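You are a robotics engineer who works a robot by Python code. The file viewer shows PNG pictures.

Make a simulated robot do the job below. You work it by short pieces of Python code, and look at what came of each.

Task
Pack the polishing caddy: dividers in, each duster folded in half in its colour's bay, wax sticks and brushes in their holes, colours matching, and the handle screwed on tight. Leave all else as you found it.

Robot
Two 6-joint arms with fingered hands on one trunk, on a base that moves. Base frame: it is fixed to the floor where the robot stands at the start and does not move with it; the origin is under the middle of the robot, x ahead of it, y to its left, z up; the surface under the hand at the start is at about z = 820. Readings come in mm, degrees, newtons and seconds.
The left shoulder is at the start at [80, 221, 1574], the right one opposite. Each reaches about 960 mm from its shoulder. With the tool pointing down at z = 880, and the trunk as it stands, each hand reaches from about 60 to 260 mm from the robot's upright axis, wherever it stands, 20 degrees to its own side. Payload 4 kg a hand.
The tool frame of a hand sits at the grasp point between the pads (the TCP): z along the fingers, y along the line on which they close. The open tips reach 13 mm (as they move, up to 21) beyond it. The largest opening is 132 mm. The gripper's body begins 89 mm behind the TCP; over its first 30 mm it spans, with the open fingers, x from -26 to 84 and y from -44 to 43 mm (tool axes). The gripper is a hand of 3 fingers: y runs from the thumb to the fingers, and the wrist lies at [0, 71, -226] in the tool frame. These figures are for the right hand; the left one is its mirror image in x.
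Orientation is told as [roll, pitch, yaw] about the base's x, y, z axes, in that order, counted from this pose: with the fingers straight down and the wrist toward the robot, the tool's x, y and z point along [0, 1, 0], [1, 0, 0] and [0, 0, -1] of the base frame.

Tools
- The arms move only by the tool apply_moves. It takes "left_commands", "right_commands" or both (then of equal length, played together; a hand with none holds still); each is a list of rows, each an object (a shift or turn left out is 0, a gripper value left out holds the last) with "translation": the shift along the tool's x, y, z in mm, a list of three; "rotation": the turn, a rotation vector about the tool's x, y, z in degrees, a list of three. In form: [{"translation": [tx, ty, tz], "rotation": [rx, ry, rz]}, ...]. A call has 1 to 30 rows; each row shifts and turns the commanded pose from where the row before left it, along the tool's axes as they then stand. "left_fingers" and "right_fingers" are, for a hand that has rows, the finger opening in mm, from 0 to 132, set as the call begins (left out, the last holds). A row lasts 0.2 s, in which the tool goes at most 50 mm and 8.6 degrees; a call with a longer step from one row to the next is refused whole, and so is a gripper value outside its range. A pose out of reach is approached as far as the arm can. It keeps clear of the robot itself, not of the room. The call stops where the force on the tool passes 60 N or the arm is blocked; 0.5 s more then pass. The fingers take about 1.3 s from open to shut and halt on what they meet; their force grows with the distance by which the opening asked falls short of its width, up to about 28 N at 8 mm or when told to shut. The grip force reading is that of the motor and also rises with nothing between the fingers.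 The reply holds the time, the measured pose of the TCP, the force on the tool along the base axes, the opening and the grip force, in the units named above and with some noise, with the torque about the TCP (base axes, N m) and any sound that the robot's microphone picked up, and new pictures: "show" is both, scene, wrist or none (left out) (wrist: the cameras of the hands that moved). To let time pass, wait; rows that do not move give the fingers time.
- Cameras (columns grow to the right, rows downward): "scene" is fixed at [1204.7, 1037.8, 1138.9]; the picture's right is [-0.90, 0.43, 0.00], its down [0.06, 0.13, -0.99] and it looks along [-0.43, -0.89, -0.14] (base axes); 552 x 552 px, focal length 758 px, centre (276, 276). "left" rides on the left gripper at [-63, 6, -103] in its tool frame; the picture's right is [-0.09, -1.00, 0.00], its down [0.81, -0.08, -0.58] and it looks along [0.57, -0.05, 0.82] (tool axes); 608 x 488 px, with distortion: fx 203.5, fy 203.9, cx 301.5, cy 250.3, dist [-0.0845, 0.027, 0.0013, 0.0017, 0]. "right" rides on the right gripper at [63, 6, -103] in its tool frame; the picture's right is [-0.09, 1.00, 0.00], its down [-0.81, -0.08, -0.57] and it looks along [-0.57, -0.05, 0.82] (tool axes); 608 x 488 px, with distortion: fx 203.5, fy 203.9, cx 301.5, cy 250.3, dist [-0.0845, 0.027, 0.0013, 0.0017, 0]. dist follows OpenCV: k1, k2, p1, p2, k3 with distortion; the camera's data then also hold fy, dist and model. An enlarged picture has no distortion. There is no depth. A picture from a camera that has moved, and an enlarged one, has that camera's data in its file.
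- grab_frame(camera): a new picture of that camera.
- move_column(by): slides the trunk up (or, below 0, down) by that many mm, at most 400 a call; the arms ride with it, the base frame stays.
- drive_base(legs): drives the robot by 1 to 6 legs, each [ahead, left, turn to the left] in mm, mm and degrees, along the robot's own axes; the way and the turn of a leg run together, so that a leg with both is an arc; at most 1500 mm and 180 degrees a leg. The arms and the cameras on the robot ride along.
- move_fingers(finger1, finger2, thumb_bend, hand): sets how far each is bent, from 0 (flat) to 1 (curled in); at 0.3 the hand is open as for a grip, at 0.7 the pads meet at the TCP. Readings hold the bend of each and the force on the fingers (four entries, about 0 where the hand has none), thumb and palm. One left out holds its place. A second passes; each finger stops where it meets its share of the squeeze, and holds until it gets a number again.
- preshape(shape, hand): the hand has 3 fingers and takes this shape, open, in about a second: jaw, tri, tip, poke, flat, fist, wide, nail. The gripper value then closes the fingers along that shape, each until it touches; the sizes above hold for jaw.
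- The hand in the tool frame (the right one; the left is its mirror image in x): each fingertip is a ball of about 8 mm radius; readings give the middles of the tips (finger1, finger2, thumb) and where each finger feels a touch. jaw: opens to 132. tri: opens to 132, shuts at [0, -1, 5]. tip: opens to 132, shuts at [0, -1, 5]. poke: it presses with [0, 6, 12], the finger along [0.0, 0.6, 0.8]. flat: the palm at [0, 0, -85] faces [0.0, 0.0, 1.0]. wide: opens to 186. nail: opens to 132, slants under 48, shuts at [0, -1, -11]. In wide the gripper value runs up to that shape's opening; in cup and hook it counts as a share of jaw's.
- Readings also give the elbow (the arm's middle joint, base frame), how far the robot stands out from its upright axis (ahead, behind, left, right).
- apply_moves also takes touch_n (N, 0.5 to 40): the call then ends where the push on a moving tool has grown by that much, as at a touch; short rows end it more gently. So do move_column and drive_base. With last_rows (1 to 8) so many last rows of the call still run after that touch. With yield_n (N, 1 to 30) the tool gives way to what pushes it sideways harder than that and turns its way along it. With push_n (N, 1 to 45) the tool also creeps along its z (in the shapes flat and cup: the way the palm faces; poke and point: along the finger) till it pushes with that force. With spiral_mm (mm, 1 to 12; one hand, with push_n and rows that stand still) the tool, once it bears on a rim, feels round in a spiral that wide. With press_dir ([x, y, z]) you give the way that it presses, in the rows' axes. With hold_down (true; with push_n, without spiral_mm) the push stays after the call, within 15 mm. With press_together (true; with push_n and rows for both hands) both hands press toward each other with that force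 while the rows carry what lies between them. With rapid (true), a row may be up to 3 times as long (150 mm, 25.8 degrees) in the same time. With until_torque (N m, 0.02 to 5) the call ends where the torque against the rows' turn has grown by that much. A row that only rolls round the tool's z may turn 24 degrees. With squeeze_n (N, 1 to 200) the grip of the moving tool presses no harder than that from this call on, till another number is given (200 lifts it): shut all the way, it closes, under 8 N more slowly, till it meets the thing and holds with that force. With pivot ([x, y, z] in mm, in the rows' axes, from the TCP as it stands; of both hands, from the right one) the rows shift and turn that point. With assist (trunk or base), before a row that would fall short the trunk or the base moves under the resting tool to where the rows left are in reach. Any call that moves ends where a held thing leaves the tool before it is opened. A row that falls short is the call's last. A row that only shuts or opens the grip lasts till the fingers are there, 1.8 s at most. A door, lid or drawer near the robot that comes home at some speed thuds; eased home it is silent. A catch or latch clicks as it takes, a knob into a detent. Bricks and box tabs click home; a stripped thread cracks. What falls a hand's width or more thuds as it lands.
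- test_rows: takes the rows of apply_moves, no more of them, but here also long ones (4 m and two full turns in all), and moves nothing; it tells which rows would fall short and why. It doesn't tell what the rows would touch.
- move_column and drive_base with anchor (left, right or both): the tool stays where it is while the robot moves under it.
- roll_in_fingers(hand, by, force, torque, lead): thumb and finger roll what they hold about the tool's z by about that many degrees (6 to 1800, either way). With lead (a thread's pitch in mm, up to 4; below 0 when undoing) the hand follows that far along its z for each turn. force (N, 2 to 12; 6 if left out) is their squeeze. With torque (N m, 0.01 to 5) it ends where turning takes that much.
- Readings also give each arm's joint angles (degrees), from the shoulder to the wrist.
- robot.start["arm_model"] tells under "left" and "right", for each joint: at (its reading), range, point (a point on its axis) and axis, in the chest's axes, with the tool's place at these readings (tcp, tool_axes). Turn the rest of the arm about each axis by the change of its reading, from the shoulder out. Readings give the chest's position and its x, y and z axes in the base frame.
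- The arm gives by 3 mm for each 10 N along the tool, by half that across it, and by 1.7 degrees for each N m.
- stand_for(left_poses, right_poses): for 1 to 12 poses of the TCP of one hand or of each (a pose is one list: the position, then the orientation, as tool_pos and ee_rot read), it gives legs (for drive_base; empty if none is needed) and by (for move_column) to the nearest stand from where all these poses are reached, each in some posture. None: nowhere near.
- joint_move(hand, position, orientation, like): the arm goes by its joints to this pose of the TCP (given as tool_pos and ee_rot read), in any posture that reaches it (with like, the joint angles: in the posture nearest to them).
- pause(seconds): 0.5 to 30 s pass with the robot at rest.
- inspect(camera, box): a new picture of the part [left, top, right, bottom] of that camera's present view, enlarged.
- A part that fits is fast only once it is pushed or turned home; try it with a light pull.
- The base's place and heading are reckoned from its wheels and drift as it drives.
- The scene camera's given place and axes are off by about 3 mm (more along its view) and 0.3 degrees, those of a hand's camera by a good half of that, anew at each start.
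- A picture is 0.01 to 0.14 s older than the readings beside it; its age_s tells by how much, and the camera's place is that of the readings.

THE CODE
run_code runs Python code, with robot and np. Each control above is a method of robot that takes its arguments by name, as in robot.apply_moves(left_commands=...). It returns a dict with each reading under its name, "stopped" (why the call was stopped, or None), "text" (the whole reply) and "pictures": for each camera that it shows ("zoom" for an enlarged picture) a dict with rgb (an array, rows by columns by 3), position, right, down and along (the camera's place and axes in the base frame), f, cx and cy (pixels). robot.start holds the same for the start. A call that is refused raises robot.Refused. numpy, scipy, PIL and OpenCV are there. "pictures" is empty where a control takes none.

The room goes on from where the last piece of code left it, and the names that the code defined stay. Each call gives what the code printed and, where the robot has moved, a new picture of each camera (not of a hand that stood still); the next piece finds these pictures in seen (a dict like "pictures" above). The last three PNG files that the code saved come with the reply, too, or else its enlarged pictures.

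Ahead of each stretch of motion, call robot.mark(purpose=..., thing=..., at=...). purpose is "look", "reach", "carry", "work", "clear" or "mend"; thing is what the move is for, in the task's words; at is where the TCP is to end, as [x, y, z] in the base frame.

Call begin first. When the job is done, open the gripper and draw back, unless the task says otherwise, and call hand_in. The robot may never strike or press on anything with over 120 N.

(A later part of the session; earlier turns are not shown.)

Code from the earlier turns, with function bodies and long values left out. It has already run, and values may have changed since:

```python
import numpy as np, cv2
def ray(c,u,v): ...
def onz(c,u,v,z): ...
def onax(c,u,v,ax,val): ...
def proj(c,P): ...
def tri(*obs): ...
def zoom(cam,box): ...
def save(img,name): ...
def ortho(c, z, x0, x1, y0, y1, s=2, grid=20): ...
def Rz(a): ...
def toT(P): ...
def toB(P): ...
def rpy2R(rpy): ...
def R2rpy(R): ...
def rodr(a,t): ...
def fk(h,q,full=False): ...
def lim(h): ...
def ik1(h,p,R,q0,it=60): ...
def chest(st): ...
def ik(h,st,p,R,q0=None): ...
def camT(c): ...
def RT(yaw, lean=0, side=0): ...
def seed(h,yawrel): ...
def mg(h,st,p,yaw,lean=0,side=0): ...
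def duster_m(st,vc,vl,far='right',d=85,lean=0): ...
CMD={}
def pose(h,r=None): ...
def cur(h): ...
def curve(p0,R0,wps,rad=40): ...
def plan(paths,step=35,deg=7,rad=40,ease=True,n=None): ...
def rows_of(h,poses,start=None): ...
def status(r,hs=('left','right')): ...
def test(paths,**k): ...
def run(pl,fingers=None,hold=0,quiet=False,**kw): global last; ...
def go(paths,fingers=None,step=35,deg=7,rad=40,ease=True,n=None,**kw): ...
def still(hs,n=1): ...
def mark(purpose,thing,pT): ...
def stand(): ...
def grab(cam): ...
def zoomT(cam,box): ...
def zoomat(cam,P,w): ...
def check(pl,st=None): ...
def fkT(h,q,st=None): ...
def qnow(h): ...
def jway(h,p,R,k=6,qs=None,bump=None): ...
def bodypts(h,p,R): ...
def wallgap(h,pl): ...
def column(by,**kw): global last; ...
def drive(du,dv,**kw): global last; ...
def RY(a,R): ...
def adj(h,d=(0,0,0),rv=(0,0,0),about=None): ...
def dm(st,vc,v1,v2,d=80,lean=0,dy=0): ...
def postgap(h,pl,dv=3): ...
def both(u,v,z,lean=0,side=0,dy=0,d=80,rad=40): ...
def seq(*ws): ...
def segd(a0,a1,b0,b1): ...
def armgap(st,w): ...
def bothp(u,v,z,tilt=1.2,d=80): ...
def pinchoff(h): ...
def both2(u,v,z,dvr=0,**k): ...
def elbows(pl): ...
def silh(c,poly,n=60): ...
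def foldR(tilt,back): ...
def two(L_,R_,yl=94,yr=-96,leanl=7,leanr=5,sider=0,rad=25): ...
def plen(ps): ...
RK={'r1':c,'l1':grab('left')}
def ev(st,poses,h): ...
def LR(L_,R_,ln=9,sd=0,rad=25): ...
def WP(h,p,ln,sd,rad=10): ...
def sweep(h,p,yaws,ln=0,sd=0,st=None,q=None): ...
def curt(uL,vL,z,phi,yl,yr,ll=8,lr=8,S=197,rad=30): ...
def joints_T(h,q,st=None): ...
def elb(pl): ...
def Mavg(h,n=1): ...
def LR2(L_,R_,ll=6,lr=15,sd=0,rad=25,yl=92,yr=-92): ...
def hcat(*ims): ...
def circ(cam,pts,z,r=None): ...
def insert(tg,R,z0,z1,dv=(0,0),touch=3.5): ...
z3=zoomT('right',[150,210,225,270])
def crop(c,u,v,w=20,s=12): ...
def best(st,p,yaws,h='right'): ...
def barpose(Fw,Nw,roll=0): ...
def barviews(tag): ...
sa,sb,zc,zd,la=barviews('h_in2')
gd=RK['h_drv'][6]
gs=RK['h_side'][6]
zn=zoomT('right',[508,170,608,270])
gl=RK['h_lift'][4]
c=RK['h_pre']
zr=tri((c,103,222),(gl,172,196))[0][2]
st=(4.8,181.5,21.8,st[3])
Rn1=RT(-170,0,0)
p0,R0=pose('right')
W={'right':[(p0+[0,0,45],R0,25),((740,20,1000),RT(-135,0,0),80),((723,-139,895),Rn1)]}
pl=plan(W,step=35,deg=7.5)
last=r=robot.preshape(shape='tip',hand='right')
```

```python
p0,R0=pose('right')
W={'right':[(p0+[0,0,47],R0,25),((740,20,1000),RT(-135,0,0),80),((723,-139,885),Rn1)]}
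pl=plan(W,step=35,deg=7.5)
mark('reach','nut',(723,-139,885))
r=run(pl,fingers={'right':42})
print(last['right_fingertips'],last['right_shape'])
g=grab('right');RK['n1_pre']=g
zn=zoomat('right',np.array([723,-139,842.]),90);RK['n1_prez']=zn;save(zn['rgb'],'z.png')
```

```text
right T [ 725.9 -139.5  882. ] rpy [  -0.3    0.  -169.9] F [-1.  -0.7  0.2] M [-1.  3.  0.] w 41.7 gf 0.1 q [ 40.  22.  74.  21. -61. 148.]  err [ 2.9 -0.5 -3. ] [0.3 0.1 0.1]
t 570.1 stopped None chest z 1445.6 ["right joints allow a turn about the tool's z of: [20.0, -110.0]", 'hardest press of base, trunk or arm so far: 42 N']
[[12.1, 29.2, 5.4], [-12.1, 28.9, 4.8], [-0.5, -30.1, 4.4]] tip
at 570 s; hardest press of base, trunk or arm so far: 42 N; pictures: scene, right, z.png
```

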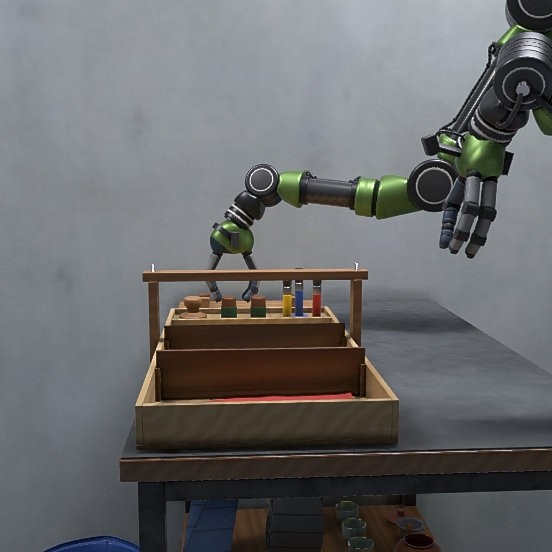

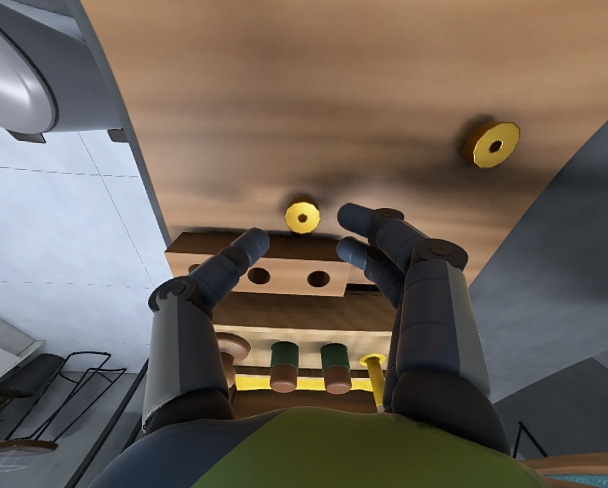

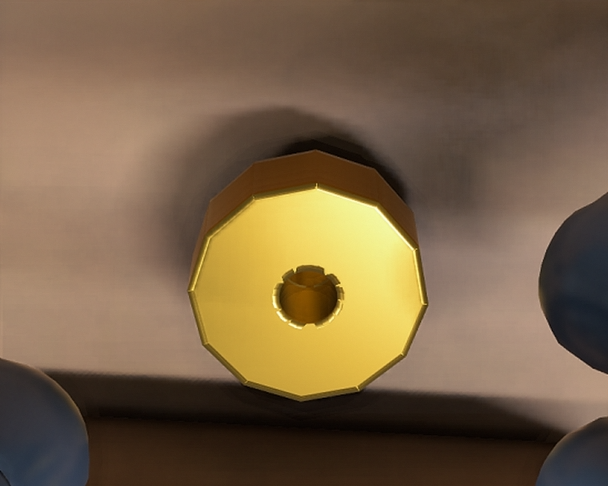

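```python
for z in (840,841.5,843):
    print(z,onz(zn,308,295,z).round(1),np.linalg.norm(onz(zn,189,291,z)-onz(zn,428,305,z)).round(1),'thick',(onz(zn,317,183,z)-onz(zn,316,149,z-10)).round(1),'rack',onz(zn,100,420,z-11).round(1),onz(zn,520,440,z-11).round(1))
print('nut2',onz(g,495,147,841.5).round(1))
print(tri((zn,308,295),(RK['h_drv'][6],416.7,182.8)))
```

```text
840 [ 722.6 -132.5  840. ] 28.3 thick [-0.   0.2 10. ] rack [ 748.4 -106.1  829. ] [ 691.3 -107.7  829. ]
841.5 [ 722.6 -133.2  841.5] 28.0 thick [-0.   0.1 10. ] rack [ 748.2 -107.1  830.5] [ 691.7 -108.6  830.5]
843 [ 722.7 -134.   843. ] 27.8 thick [-0.   0.1 10. ] rack [ 748. -108.  832.] [ 692.  -109.5  832. ]
nut2 [ 600.  -197.5  841.5]
(array([ 723.1, -135.6,  846.1]), array([0.2, 0.2]))
at 570 s; hardest press of base, trunk or arm so far: 42 N; pictures: none, as the robot has not moved
```

```python
mark('reach','nut',(724,-133.3,843))
r=go({'right':[((722.5,-133.5,866),Rn1,10),((722.5,-133.5,854),Rn1)]},step=12)
if abs(pose('right')[0][0]-724)<4 and not r['stopped']:
    e=np.array([724,-133.3])-pose('right')[0][:2];t=np.array([722.5,-133.5])+0.8*e
    r=run({'right':[(np.array([t[0],t[1],z]),Rn1) for z in np.arange(852,837,-1.5)]},touch_n=2)
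print(last['right_fingertips'],last['right_finger forces'])
zn=zoomT('right',[240,185,390,305]);save(zn['rgb'],'z.png')
```

```text
right T [ 724.7 -135.   850.4] rpy [  -0.2    0.  -169.8] F [0.2 0.2 0.2] M [-5.  2.  0.] w 41.7 gf 0.1 q [ 40.  22.  69.  21. -56. 146.]  err [ 2.2 -1.5 -3.6] [0.2 0.  0.2]
t 571.6 stopped None chest z 1445.6 ["right joints allow a turn about the tool's z of: [10.0, -90.0]", 'hardest press of base, trunk or arm so far: 42 N']
right T [ 724.3 -132.5  842.9] rpy [  -0.2   -0.1 -169.9] F [-0.   0.1  1.2] M [-2.  5. -4.] w 41.7 gf 0.0 q [ 39.  22.  67.  22. -55. 146.] 
t 573.8 stopped stopped in row 9 (right hand): the force on the tool changed by as much as was asked; the commanded pose now lies on the row's line, as far along as the tool got chest z 1445.6 ["right joints allow a turn about the tool's z of: [10.0, -90.0]", 'hardest press of base, trunk or arm so far: 42 N', "stopped in row 9 (right hand): the force on the tool changed by as much as was asked; the commanded pose now lies on the row's line, as far along as the tool got"]
[[12.1, 29.2, 5.4], [-12.1, 28.9, 4.8], [-0.5, -30.1, 4.4]] [1.0, 0.0, 0.1, 0.0, 0.1, 0.0]
at 574 s; hardest press of base, trunk or arm so far: 42 N; pictures: scene, right, z.png
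```

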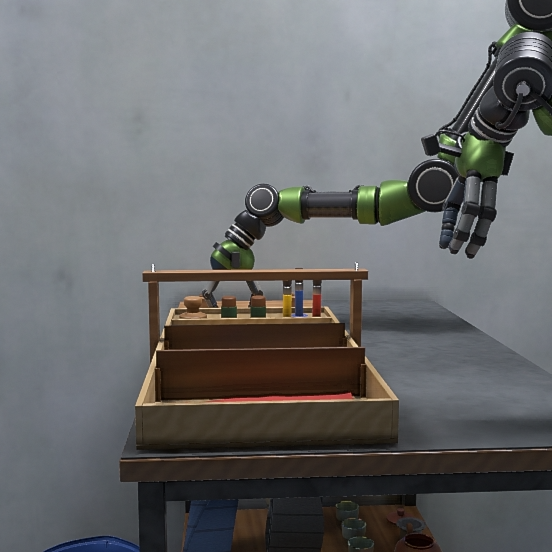

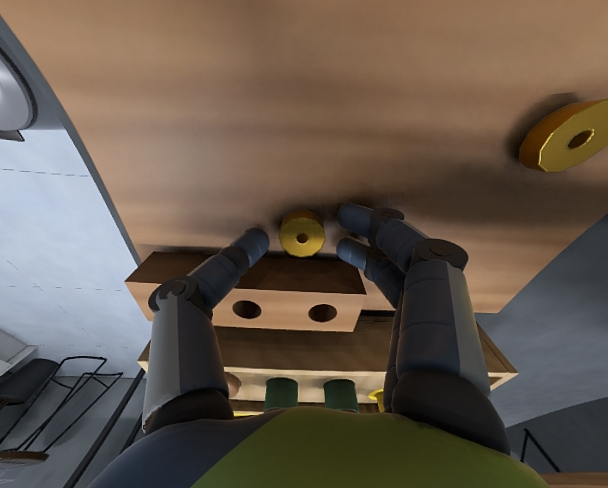

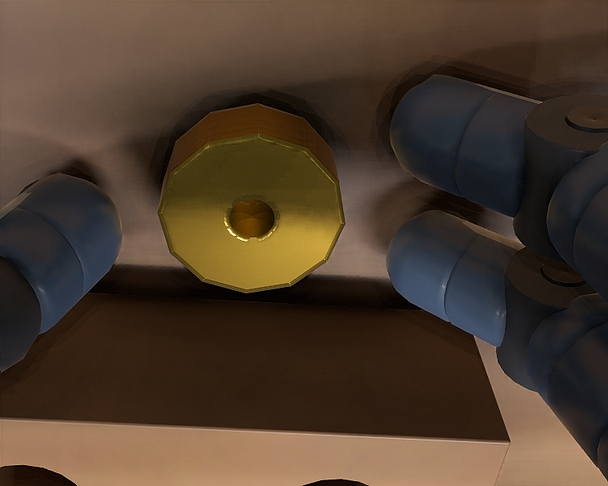

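```python
p,R=pose('right');print('nut',onz(zn,252,217,841.5).round(1),(R.T@(onz(zn,252,217,841.5)-p)).round(1))
r=run({'right':[(np.array([p[0],p[1]-0.5,p[2]+0.2]),Rn1)]*5},fingers={'right':0},squeeze_n=12)
print(last['right_fingertips'],last['right_finger forces'],last.get('right_touch'))
zn=zoomT('right',[240,185,390,305]);save(zn['rgb'],'z.png')
```

```text
nut [ 723.6 -133.   841.5] [0.4 0.8 1.4]
right T [ 722.3 -134.   843.8] rpy [   0.5    0.4 -170. ] F [0.3 0.3 0.6] M [0. 2. 2.] w 20.2 gf 7.8 q [ 39.  22.  68.  21. -54. 146.]  err [-2.  -1.   0.7] [-0.4 -0.5 -0. ]
t 575.3 stopped None chest z 1445.6 ["right joints allow a turn about the tool's z of: [10.0, -90.0]", 'hardest press of base, trunk or arm so far: 42 N']
[[12.0, 18.1, 5.1], [-12.0, 13.0, 5.0], [-0.2, -20.8, 4.3]] [2.7, 2.4, 0.0, 0.0, 5.1, 0.1] [[10.1, 11.5, 5.0], [-8.2, 7.7, 5.0], [2.0, -12.6, 4.0]]
at 575 s; hardest press of base, trunk or arm so far: 42 N; pictures: scene, right, z.png
```

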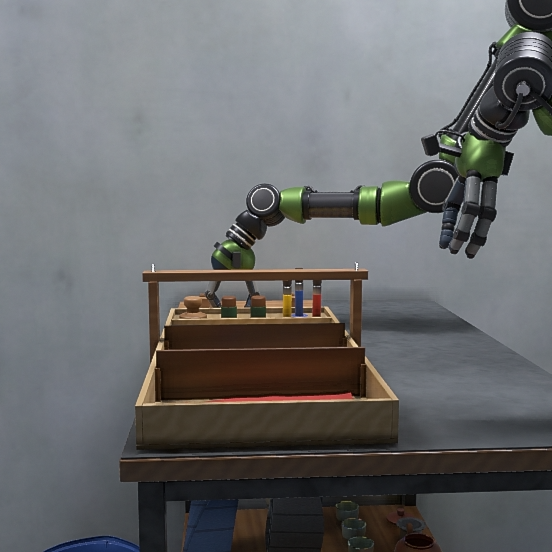

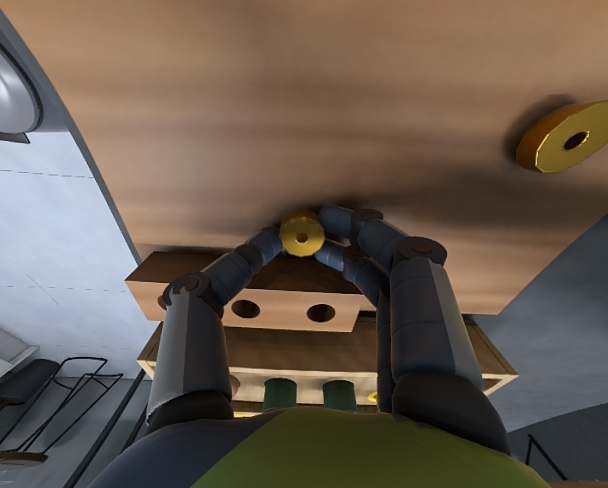

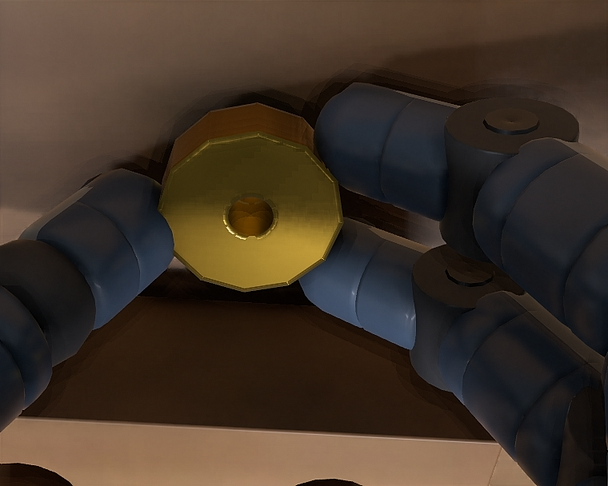

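```python
p0,R0=cur('right')
Rf=RT(-128,0,0)
W={'right':[(p0+[0,0,70],R0,35),((790,70,1025),RT(-145,0,0),70),((843,234,1025),Rf,8),((844,236,1017),Rf)]}
pl=plan(W,step=33,deg=7.5);print([np.round(p).tolist() for p,R in pl['right']]);check(pl,st)
mark('carry','nut',(844,236,1017))
pre=[(p0+[0,0,z],R0) for z in (2,7)]
pl['right']=pre+[x for x in pl['right'] if x[0][2]>p0[2]+15]
r=run(pl)
print(last['right_fingertips'],last['right_finger forces'],last.get('right_touch'))
def nutviews(tag,box):
    g=grab('right');zs=zoomT('scene',box);zn=zoomT('right',[250,190,360,278]);RK[tag]=(g,zs,zn,pose('right'))
    save(hcat(zs['rgb'],zn['rgb']),'z.png');return g,zs,zn
BF=[110,205,202,297]
g,zs,zn=nutviews('n1_over',BF)
```

```text
[[724.0, -133.0, 854.0], [724.0, -133.0, 878.0], [727.0, -126.0, 908.0], [734.0, -104.0, 929.0], [742.0, -77.0, 944.0], [751.0, -50.0, 959.0], [760.0, -24.0, 973.0], [768.0, 3.0, 988.0], [777.0, 30.0, 1002.0], [786.0, 58.0, 1013.0], [796.0, 87.0, 1020.0], [805.0, 117.0, 1024.0], [815.0, 147.0, 1025.0], [825.0, 177.0, 1025.0], [834.0, 207.0, 1025.0], [842.0, 230.0, 1025.0], [844.0, 236.0, 1017.0]]
right [25, 24, 21, 21, 21, 21, 21, 22, 22, 23, 23, 25, 26, 28, 30, 32, 33] q end [  7.  52.  44.  25. -65. 139.]
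right T [ 842.   235.3 1015.9] rpy [   0.3    0.3 -127.9] F [-0.4 -0.5 -0.1] M [ 2. -2.  2.] w 18.9 gf 7.7 q [  7.  50.  47.  25. -66. 139.]  err [-2.  -0.7 -1.1] [ 0.1 -0.4  0.1]
t 579.6 stopped None chest z 1446.3 ["right joints allow a turn about the tool's z of: [20.0, -30.0]", 'hardest press of base, trunk or arm so far: 42 N']
[[12.1, 17.5, 5.0], [-12.4, 12.4, 5.0], [-0.2, -20.8, 4.3]] [4.9, 2.8, 0.1, 0.0, 7.5, 0.0] [[9.8, 10.5, 5.4], [-7.7, 7.7, 5.5], [1.5, -12.2, 3.3]]
at 580 s; hardest press of base, trunk or arm so far: 42 N; pictures: scene, right, z.png
```

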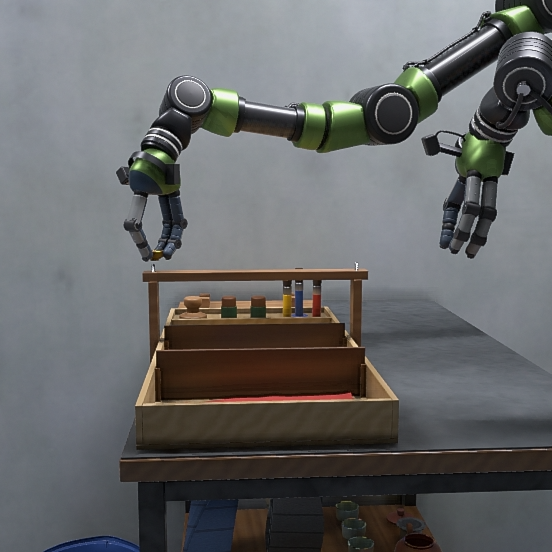

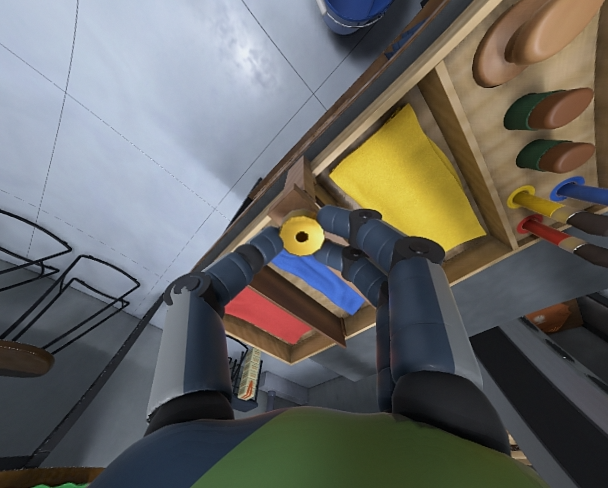

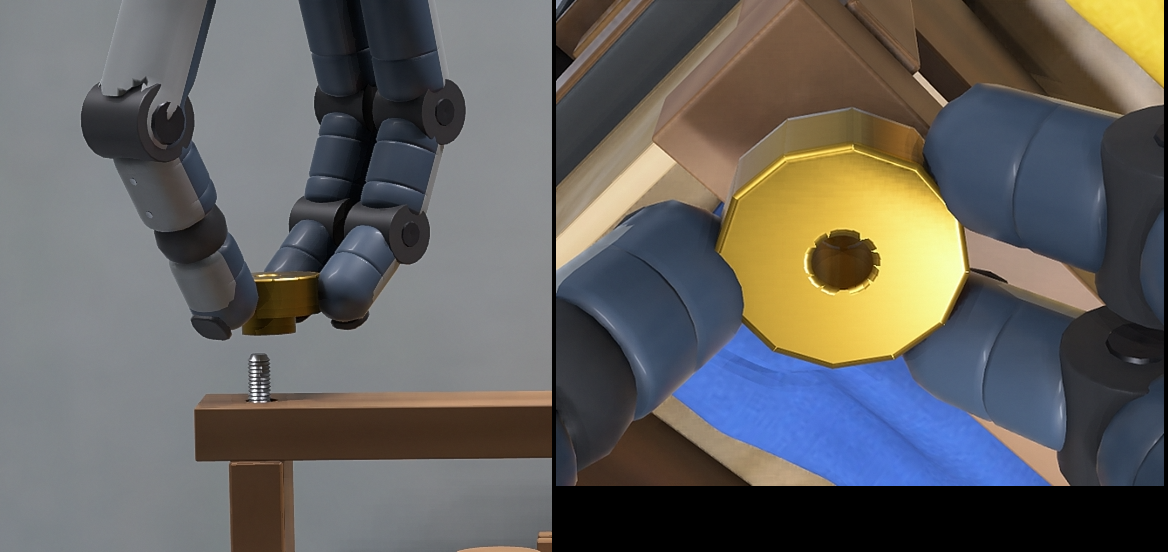

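```python
save(crop(zs,272,325,70,7),'c.png')
p,R=pose('right')
NT,e=tri((zs,270,274),(zn,286,262));print('nut top',NT.round(1),e.round(1),'tool',(R.T@(NT-p)).round(1))
for z in (1012,1013.5,1015):
    print(z,onz(zn,286,262,z).round(1),np.linalg.norm(onz(zn,298,144,z)-onz(zn,279,368,z)).round(1),np.linalg.norm(onz(zn,161,251,z)-onz(zn,413,268,z)).round(1),'side',(onz(zn,298,144,z)-onz(zn,296,107,z-10)).round(1))
print('stud',onax(zs,259,354,1,238).round(1),'collar',onax(zs,269.5,333,1,NT[1]).round(1))
```

```text
nut top [ 841.7  235.3 1015.3] [0.4 0.4] tool [-0.2  0.2  0.6]
1012 [ 839.7  236.7 1012. ] 29.3 28.3 side [ 0.  -0.2 10. ]
1013.5 [ 840.4  236.1 1013.5] 28.9 27.9 side [ 0.1 -0.3 10. ]
1015 [ 841.1  235.5 1015. ] 28.5 27.5 side [ 0.1 -0.3 10. ]
stud [845.1 238.  994.8] collar [842.5 235.3 999.9]
at 580 s; hardest press of base, trunk or arm so far: 42 N; pictures: c.png
```

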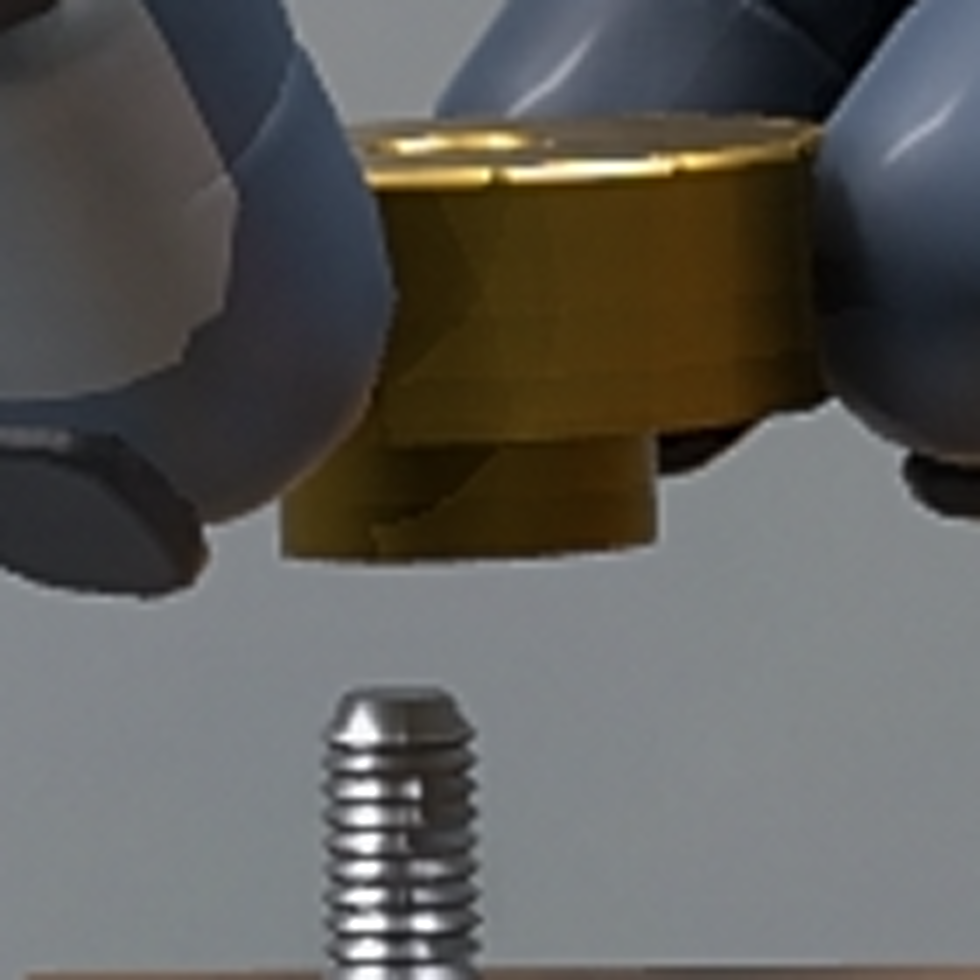

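```python
p0,R0=cur('right')
d=np.array([2.7,2.3,0])
mark('carry','nut',p0+d+[0,0,-7])
r=run({'right':[(p0+d*0.6+[0,0,-0.5],R0),(p0+d+[0,0,-1.5],R0),(p0+d+[0,0,-2.5],R0)]})
g,zs,zn=nutviews('n1_over2',BF);save(crop(zs,265,335,70,7),'c.png')
```

```text
right T [ 844.6  237.  1014.8] rpy [   0.3    0.3 -127.9] F [-0.4  0.2 -1.2] M [-1.  1. -1.] w 18.9 gf 8.6 q [  7.  52.  45.  25. -64. 138.]  err [-2.1 -1.3  0.3] [ 0.1 -0.4  0.1]
t 581.1 stopped None chest z 1446.3 ["right joints allow a turn about the tool's z of: [20.0, -30.0]", 'hardest press of base, trunk or arm so far: 42 N']
at 581 s; hardest press of base, trunk or arm so far: 42 N; pictures: scene, right, z.png, c.png
```

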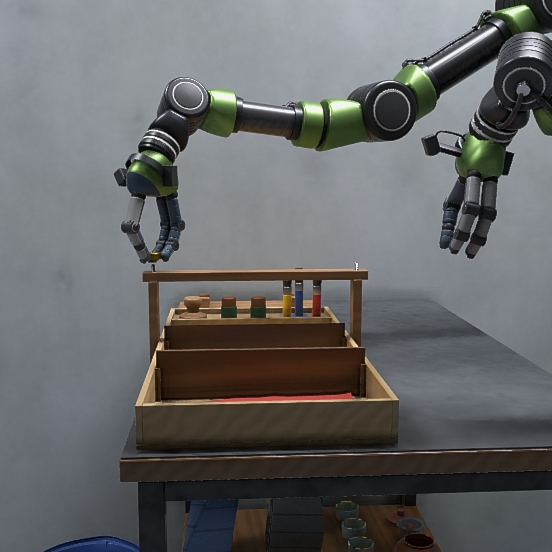

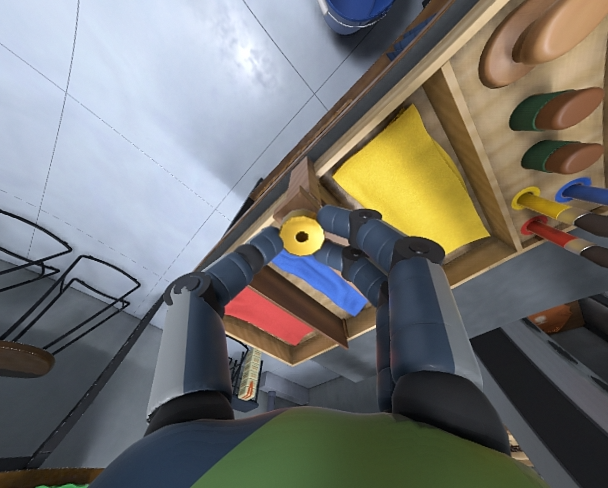

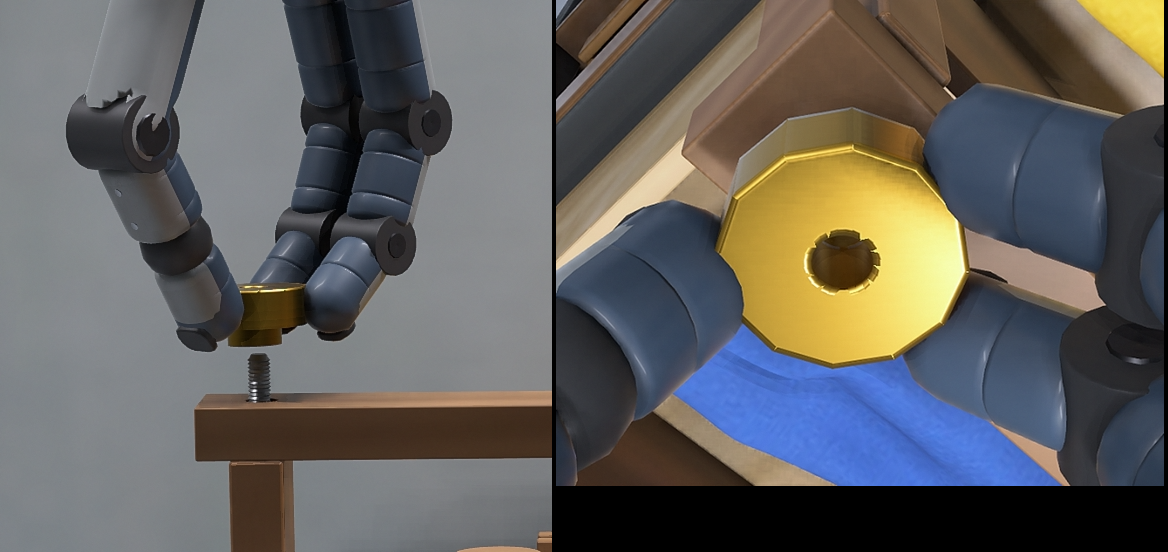

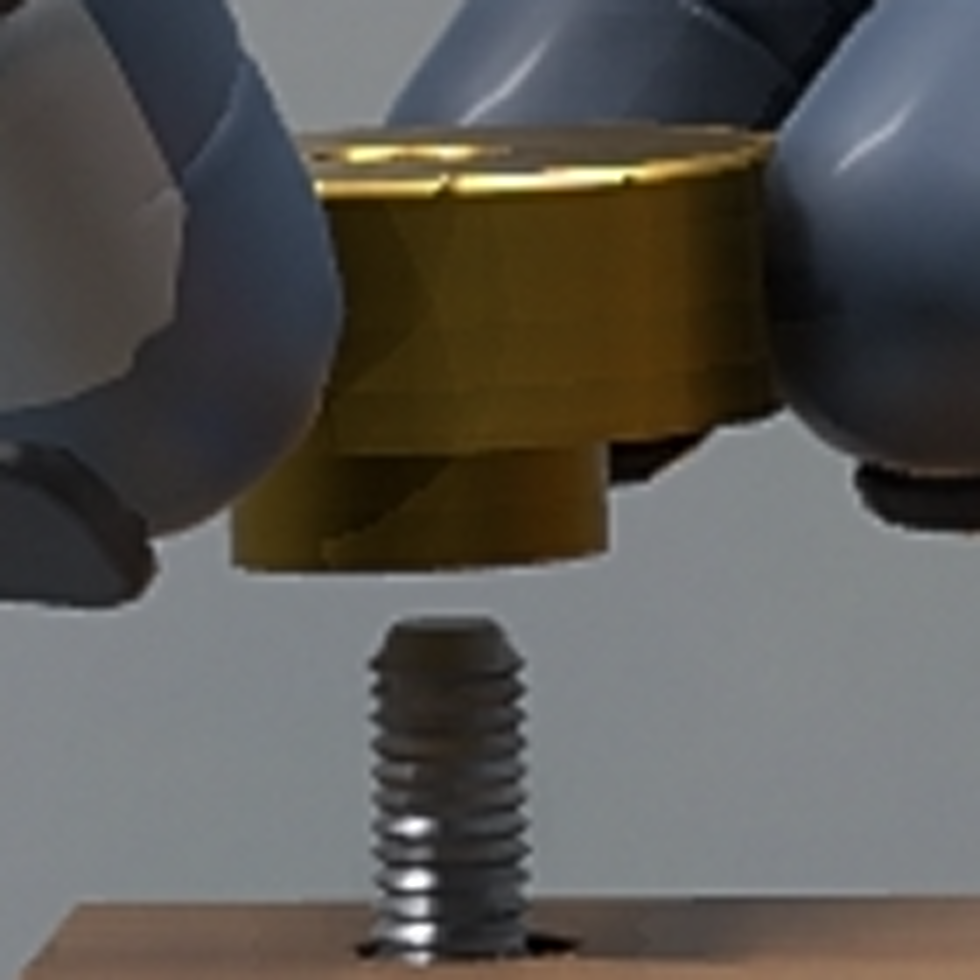

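```python
p0,R0=cur('right')
d=np.array([-1.0,0.3,0])
r=run({'right':[(p0+d+[0,0,-z],R0) for z in (0.3,1,2,3,4,5,6,7,8)]},touch_n=2)
print(last['right_fingertips'],last['right_finger forces'])
g,zs,zn=nutviews('n1_on',BF);save(crop(zs,265,335,70,7),'c.png')
```

```text
right T [ 844.6  238.1 1005.5] rpy [   0.3    0.3 -127.9] F [0.4 0.5 0.5] M [5. 1. 0.] w 18.7 gf 8.2 q [  7.  51.  44.  26. -63. 138.]  err [-1.1 -0.5 -1. ] [ 0.1 -0.4  0.1]
t 583.3 stopped None chest z 1446.3 ["right joints allow a turn about the tool's z of: [20.0, -20.0]", 'hardest press of base, trunk or arm so far: 42 N']
[[12.1, 17.5, 5.0], [-12.4, 12.4, 5.0], [-0.2, -20.8, 4.3]] [4.9, 2.1, 0.0, 0.1, 7.6, 0.0]
at 583 s; hardest press of base, trunk or arm so far: 42 N; pictures: scene, right, z.png, c.png
```

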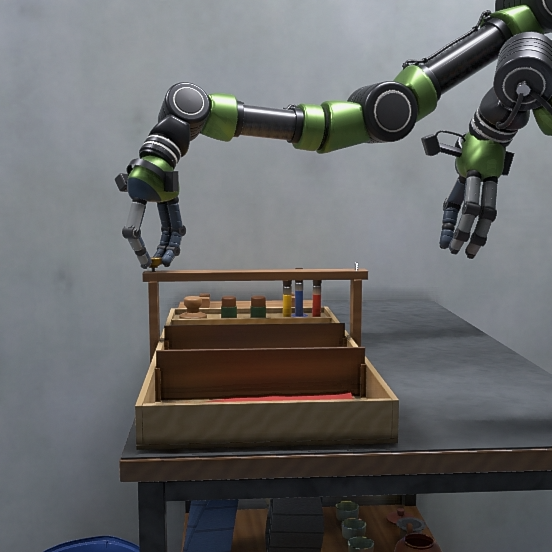

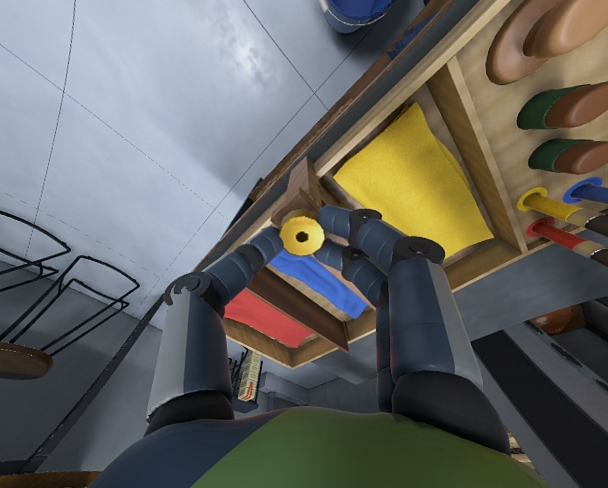

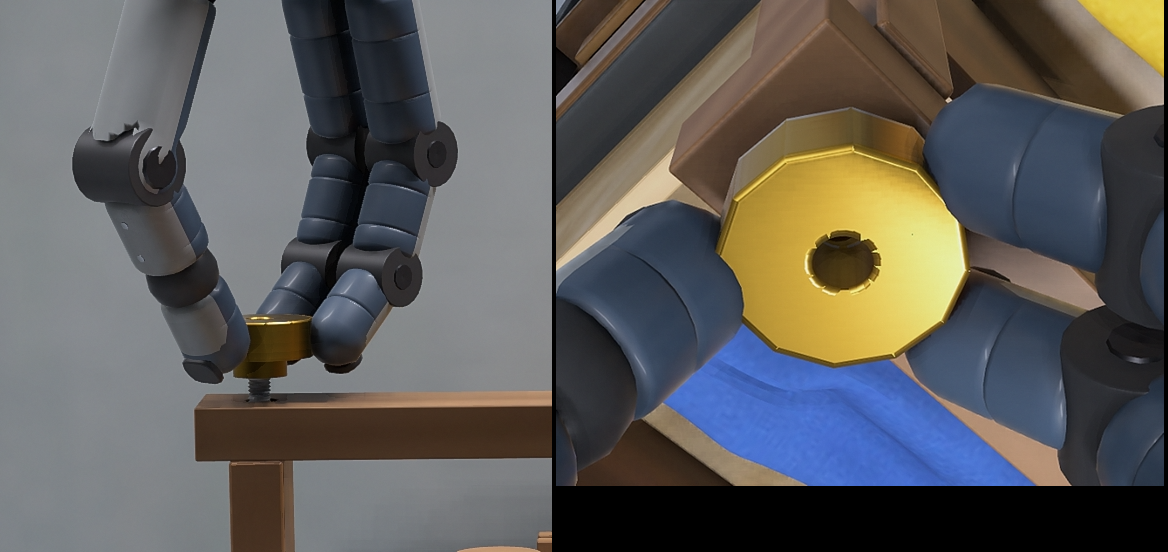

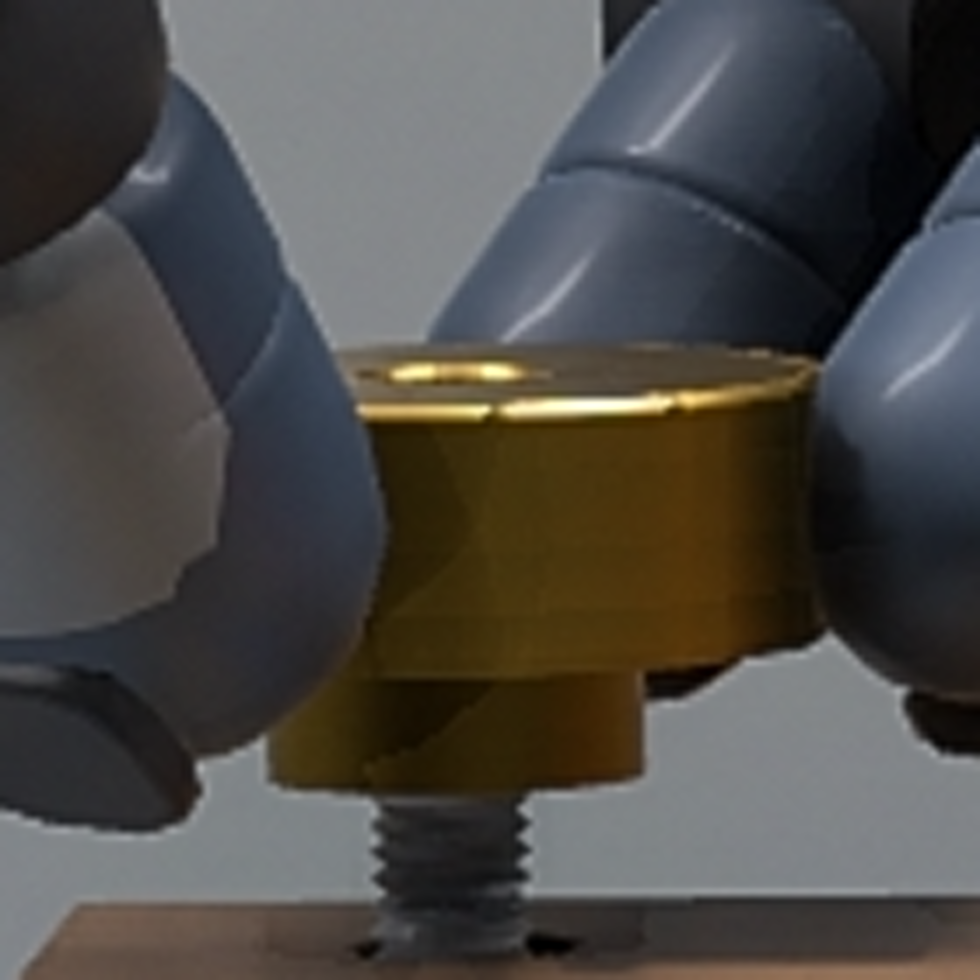

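```python
p0,R0=cur('right')
r=run({'right':[(p0+[0,0,-z],R0) for z in (0.7,1.4,2.1,2.8,3.5,4.2,5)]},touch_n=1.5)
print(last['right_fingertips'],last['right_finger forces'])
g,zs,zn=nutviews('n1_on2',BF);save(crop(zs,265,355,70,7),'c.png')
print(last['text'])
```

```text
right T [ 842.5  238.3 1002.6] rpy [   0.2    0.2 -127.9] F [-0.   2.2 -2.3] M [ 1. -2.  3.] w 18.6 gf 9.7 q [  7.  51.  44.  26. -63. 138.] 
t 584.9 stopped stopped in row 6 (right hand): the force on the tool changed by as much as was asked; the commanded pose now lies on the row's line, as far along as the tool got chest z 1445.1 ["right joints allow a turn about the tool's z of: [20.0, -20.0]", 'hardest press of base, trunk or arm so far: 42 N', "stopped in row 6 (right hand): the force on the tool changed by as much as was asked; the commanded pose now lies on the row's line, as far along as the tool got"]
[[12.7, 15.6, 5.7], [-12.4, 12.4, 5.0], [-0.2, -20.8, 4.3]] [5.0, 2.3, 0.0, 0.1, 9.3, 0.0]
time_s: 584.9
left_tool_pos: [540.2, 222.2, 1044.6]
left_ee_rot: [-14.9, 0.5, 70.2]
left_ft_force: [-0.2, -0.2, -0.5]
left_moment: [0.03, -0.02, 0.02]
left_grip_width: 57.4
left_grip_force: 0.1
left_shape: jaw
left_bend: [0.52, 0.52, 0.53]
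left_finger forces: [0.1, 0.1, 0.0, 0.1, 0.0, 0.0]
left_fingertips: [[-12.6, 38.2, 5.9], [12.3, 37.0, 5.3], [-0.7, -38.9, 3.6]]
left_joint angles: [-12.8, 6.2, 0.0, 123.1, 46.2, -112.0, 102.0]
left_elbow: [223.3, 375.1, 1079.0]
right_tool_pos: [870.9, -90.1, 1002.6]
right_ee_rot: [0.2, 0.2, -149.6]
right_ft_force: [0.8, 2.1, -2.3]
right_moment: [0.0, -0.02, 0.03]
right_grip_width: 18.6
right_grip_force: 9.7
right_shape: tip
right_bend: [0.65, 0.67, 0.63]
right_finger forces: [5.0, 2.3, 0.0, 0.1, 9.3, 0.0]
right_fingertips: [[12.7, 15.6, 5.7], [-12.4, 12.4, 5.0], [-0.2, -20.8, 4.3]]
right_touch: [[9.3, 9.8, 5.1], [-7.7, 7.4, 5.0], [0.6, -14.2, 3.8]]
right_joint angles: [6.8, 51.1, 0.0, 43.8, 25.7, -63.0, 137.8]
right_elbow: [459.7, -84.4, 1241.2]
right joints allow a turn about the tool's z of: [20.0, -20.0]
trunk travel left (down, up): [-698.0, 142.0]
robot x, y, heading: [65.1, 169.8, 0.1]
stands out: [862.0, 290.0, 306.0, 358.0]
chest position: [74.0, 169.8, 1445.1]
chest axes: [[1.0, 0.0049, -0.0036], [-0.0049, 1.0, 0.0002], [0.0036, -0.0001, 1.0]]
hardest press of base, trunk or arm so far: 42 N
stopped in row 6 (right hand): the force on the tool changed by as much as was asked; the commanded pose now lies on the row's line, as far along as the tool got
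at 585 s; hardest press of base, trunk or arm so far: 42 N; pictures: scene, z.png, c.png
```

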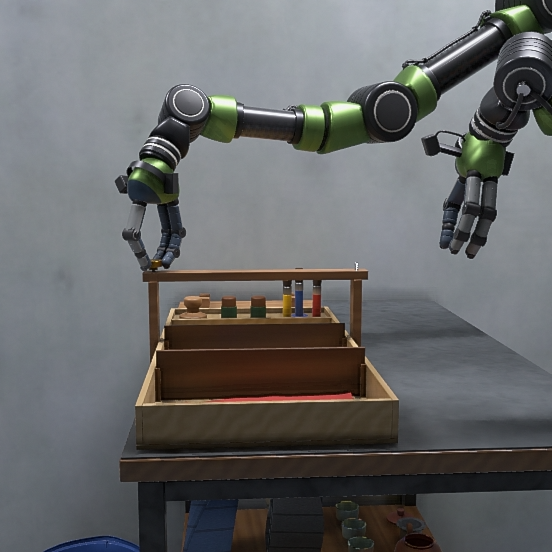

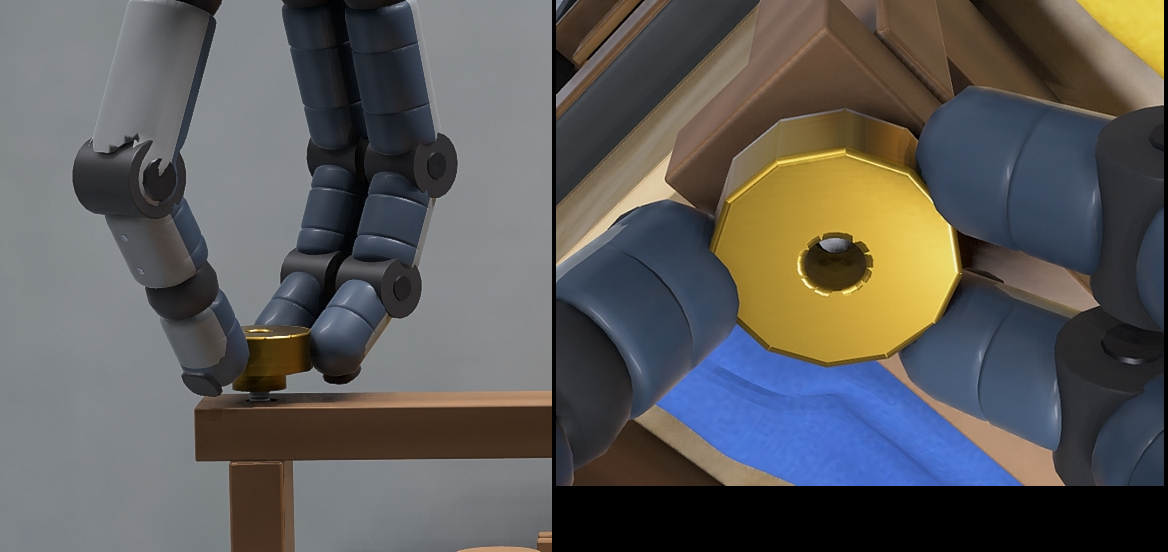

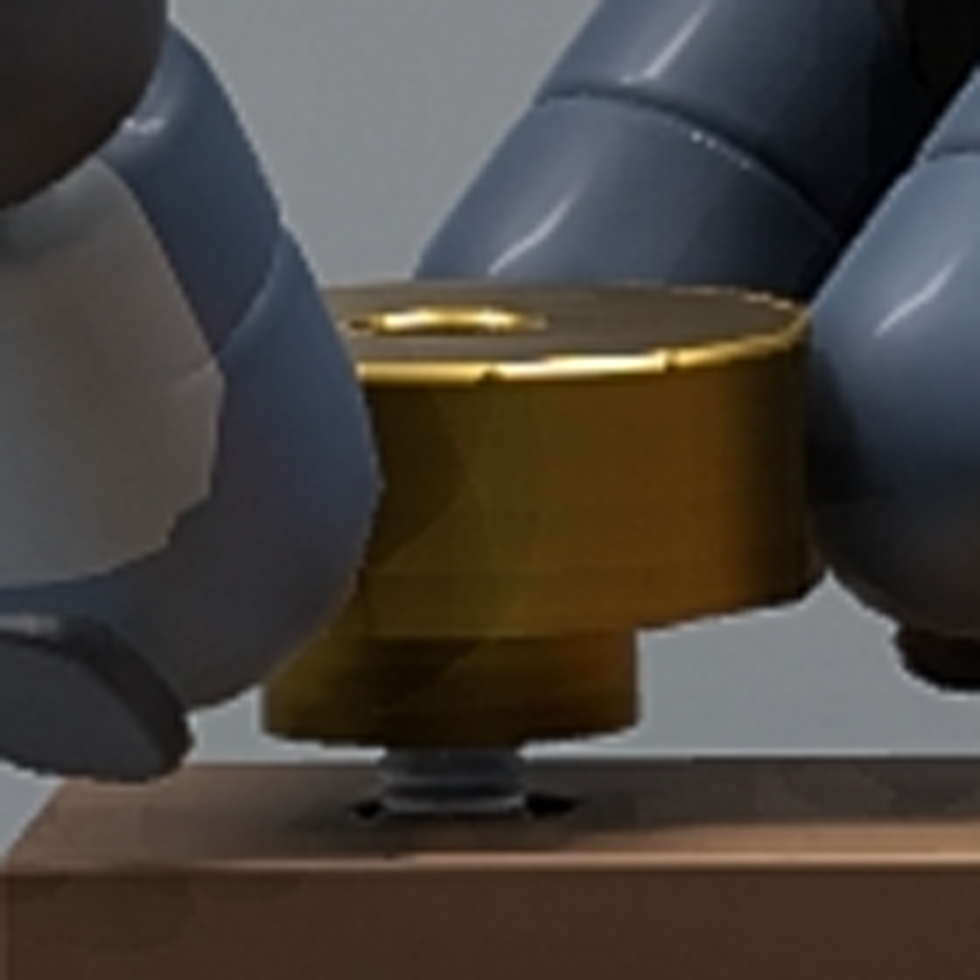

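```python
for ch in (1300,1340,1380,1445):
    print(ch,best((4.8,181.5,21.8,ch),(844,238,1002),(-160,-150,-140,-130,-120,-110,-100,-90,-80,-70,-60)))
mark('work','nut',(844,238,999.5))
last=r=robot.roll_in_fingers(hand='right',by=120,lead=1.0,torque=0.3,force=8);CMD.pop('right',None)
status(r,['right']);print(r['text'][-900:])
g,zs,zn=nutviews('n1_r1',BF);save(crop(zs,265,355,70,7),'c.png')
```

```text
1300 [-26, 4, 14, 24, 33, 30, 26, 23, 22, -10, -23]
1340 [-25, 4, 15, 25, 36, 34, 30, 28, -1, -13, -24]
1380 [-25, 5, 16, 28, 38, 38, 33, 21, -10, -21, -32]
1445 [-24, 7, 20, 32, 35, 27, -2, -16, -27, -39, -50]
right T [ 842.5  238.4 1002.7] rpy [   0.2    0.2 -127.9] F [-0.5  3.5 -2.6] M [-1. -0.  0.] w 18.6 gf 8.3 q [  7.  51.  44.  26. -63. 138.] 
t 587.5 stopped the wrist has no room to roll chest z 1445.1 ['hardest press of base, trunk or arm so far: 42 N', 'fingers rolled: 0.0', 'strokes: 0', 'stopped: the wrist has no room to roll']
2.7]
right_ee_rot: [0.2, 0.2, -149.6]
right_ft_force: [0.8, 3.4, -2.6]
right_mean force: [1.3, 2.89, -2.32]
right_moment: [-0.01, 0.0, 0.0]
right_grip_width: 18.6
right_grip_force: 8.3
right_shape: tip
right_bend: [0.65, 0.67, 0.63]
right_finger forces: [3.8, 2.6, 0.0, 0.1, 9.0, 0.0]
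right_fingertips: [[12.7, 15.6, 5.7], [-12.4, 12.4, 5.0], [-0.2, -20.8, 4.3]]
right_touch: [[10.4, 10.5, 5.3], [-8.4, 7.1, 4.4], [1.8, -13.9, 3.6]]
right_joint angles: [6.8, 51.1, 0.0, 43.8, 25.6, -63.0, 137.8]
right_elbow: [459.7, -84.4, 1241.2]
trunk travel left (down, up): [-698.0, 142.0]
robot x, y, heading: [65.1, 169.8, 0.1]
stands out: [862.0, 290.0, 306.0, 357.0]
chest position: [74.1, 169.9, 1445.1]
chest axes: [[1.0, 0.0048, -0.0036], [-0.0048, 1.0, 0.0001], [0.0036, -0.0001, 1.0]]
hardest press of base, trunk or arm so far: 42 N
fingers rolled: 0.0
strokes: 0
stopped: the wrist has no room to roll
at 588 s; hardest press of base, trunk or arm so far: 42 N; pictures: scene, z.png, c.png
```

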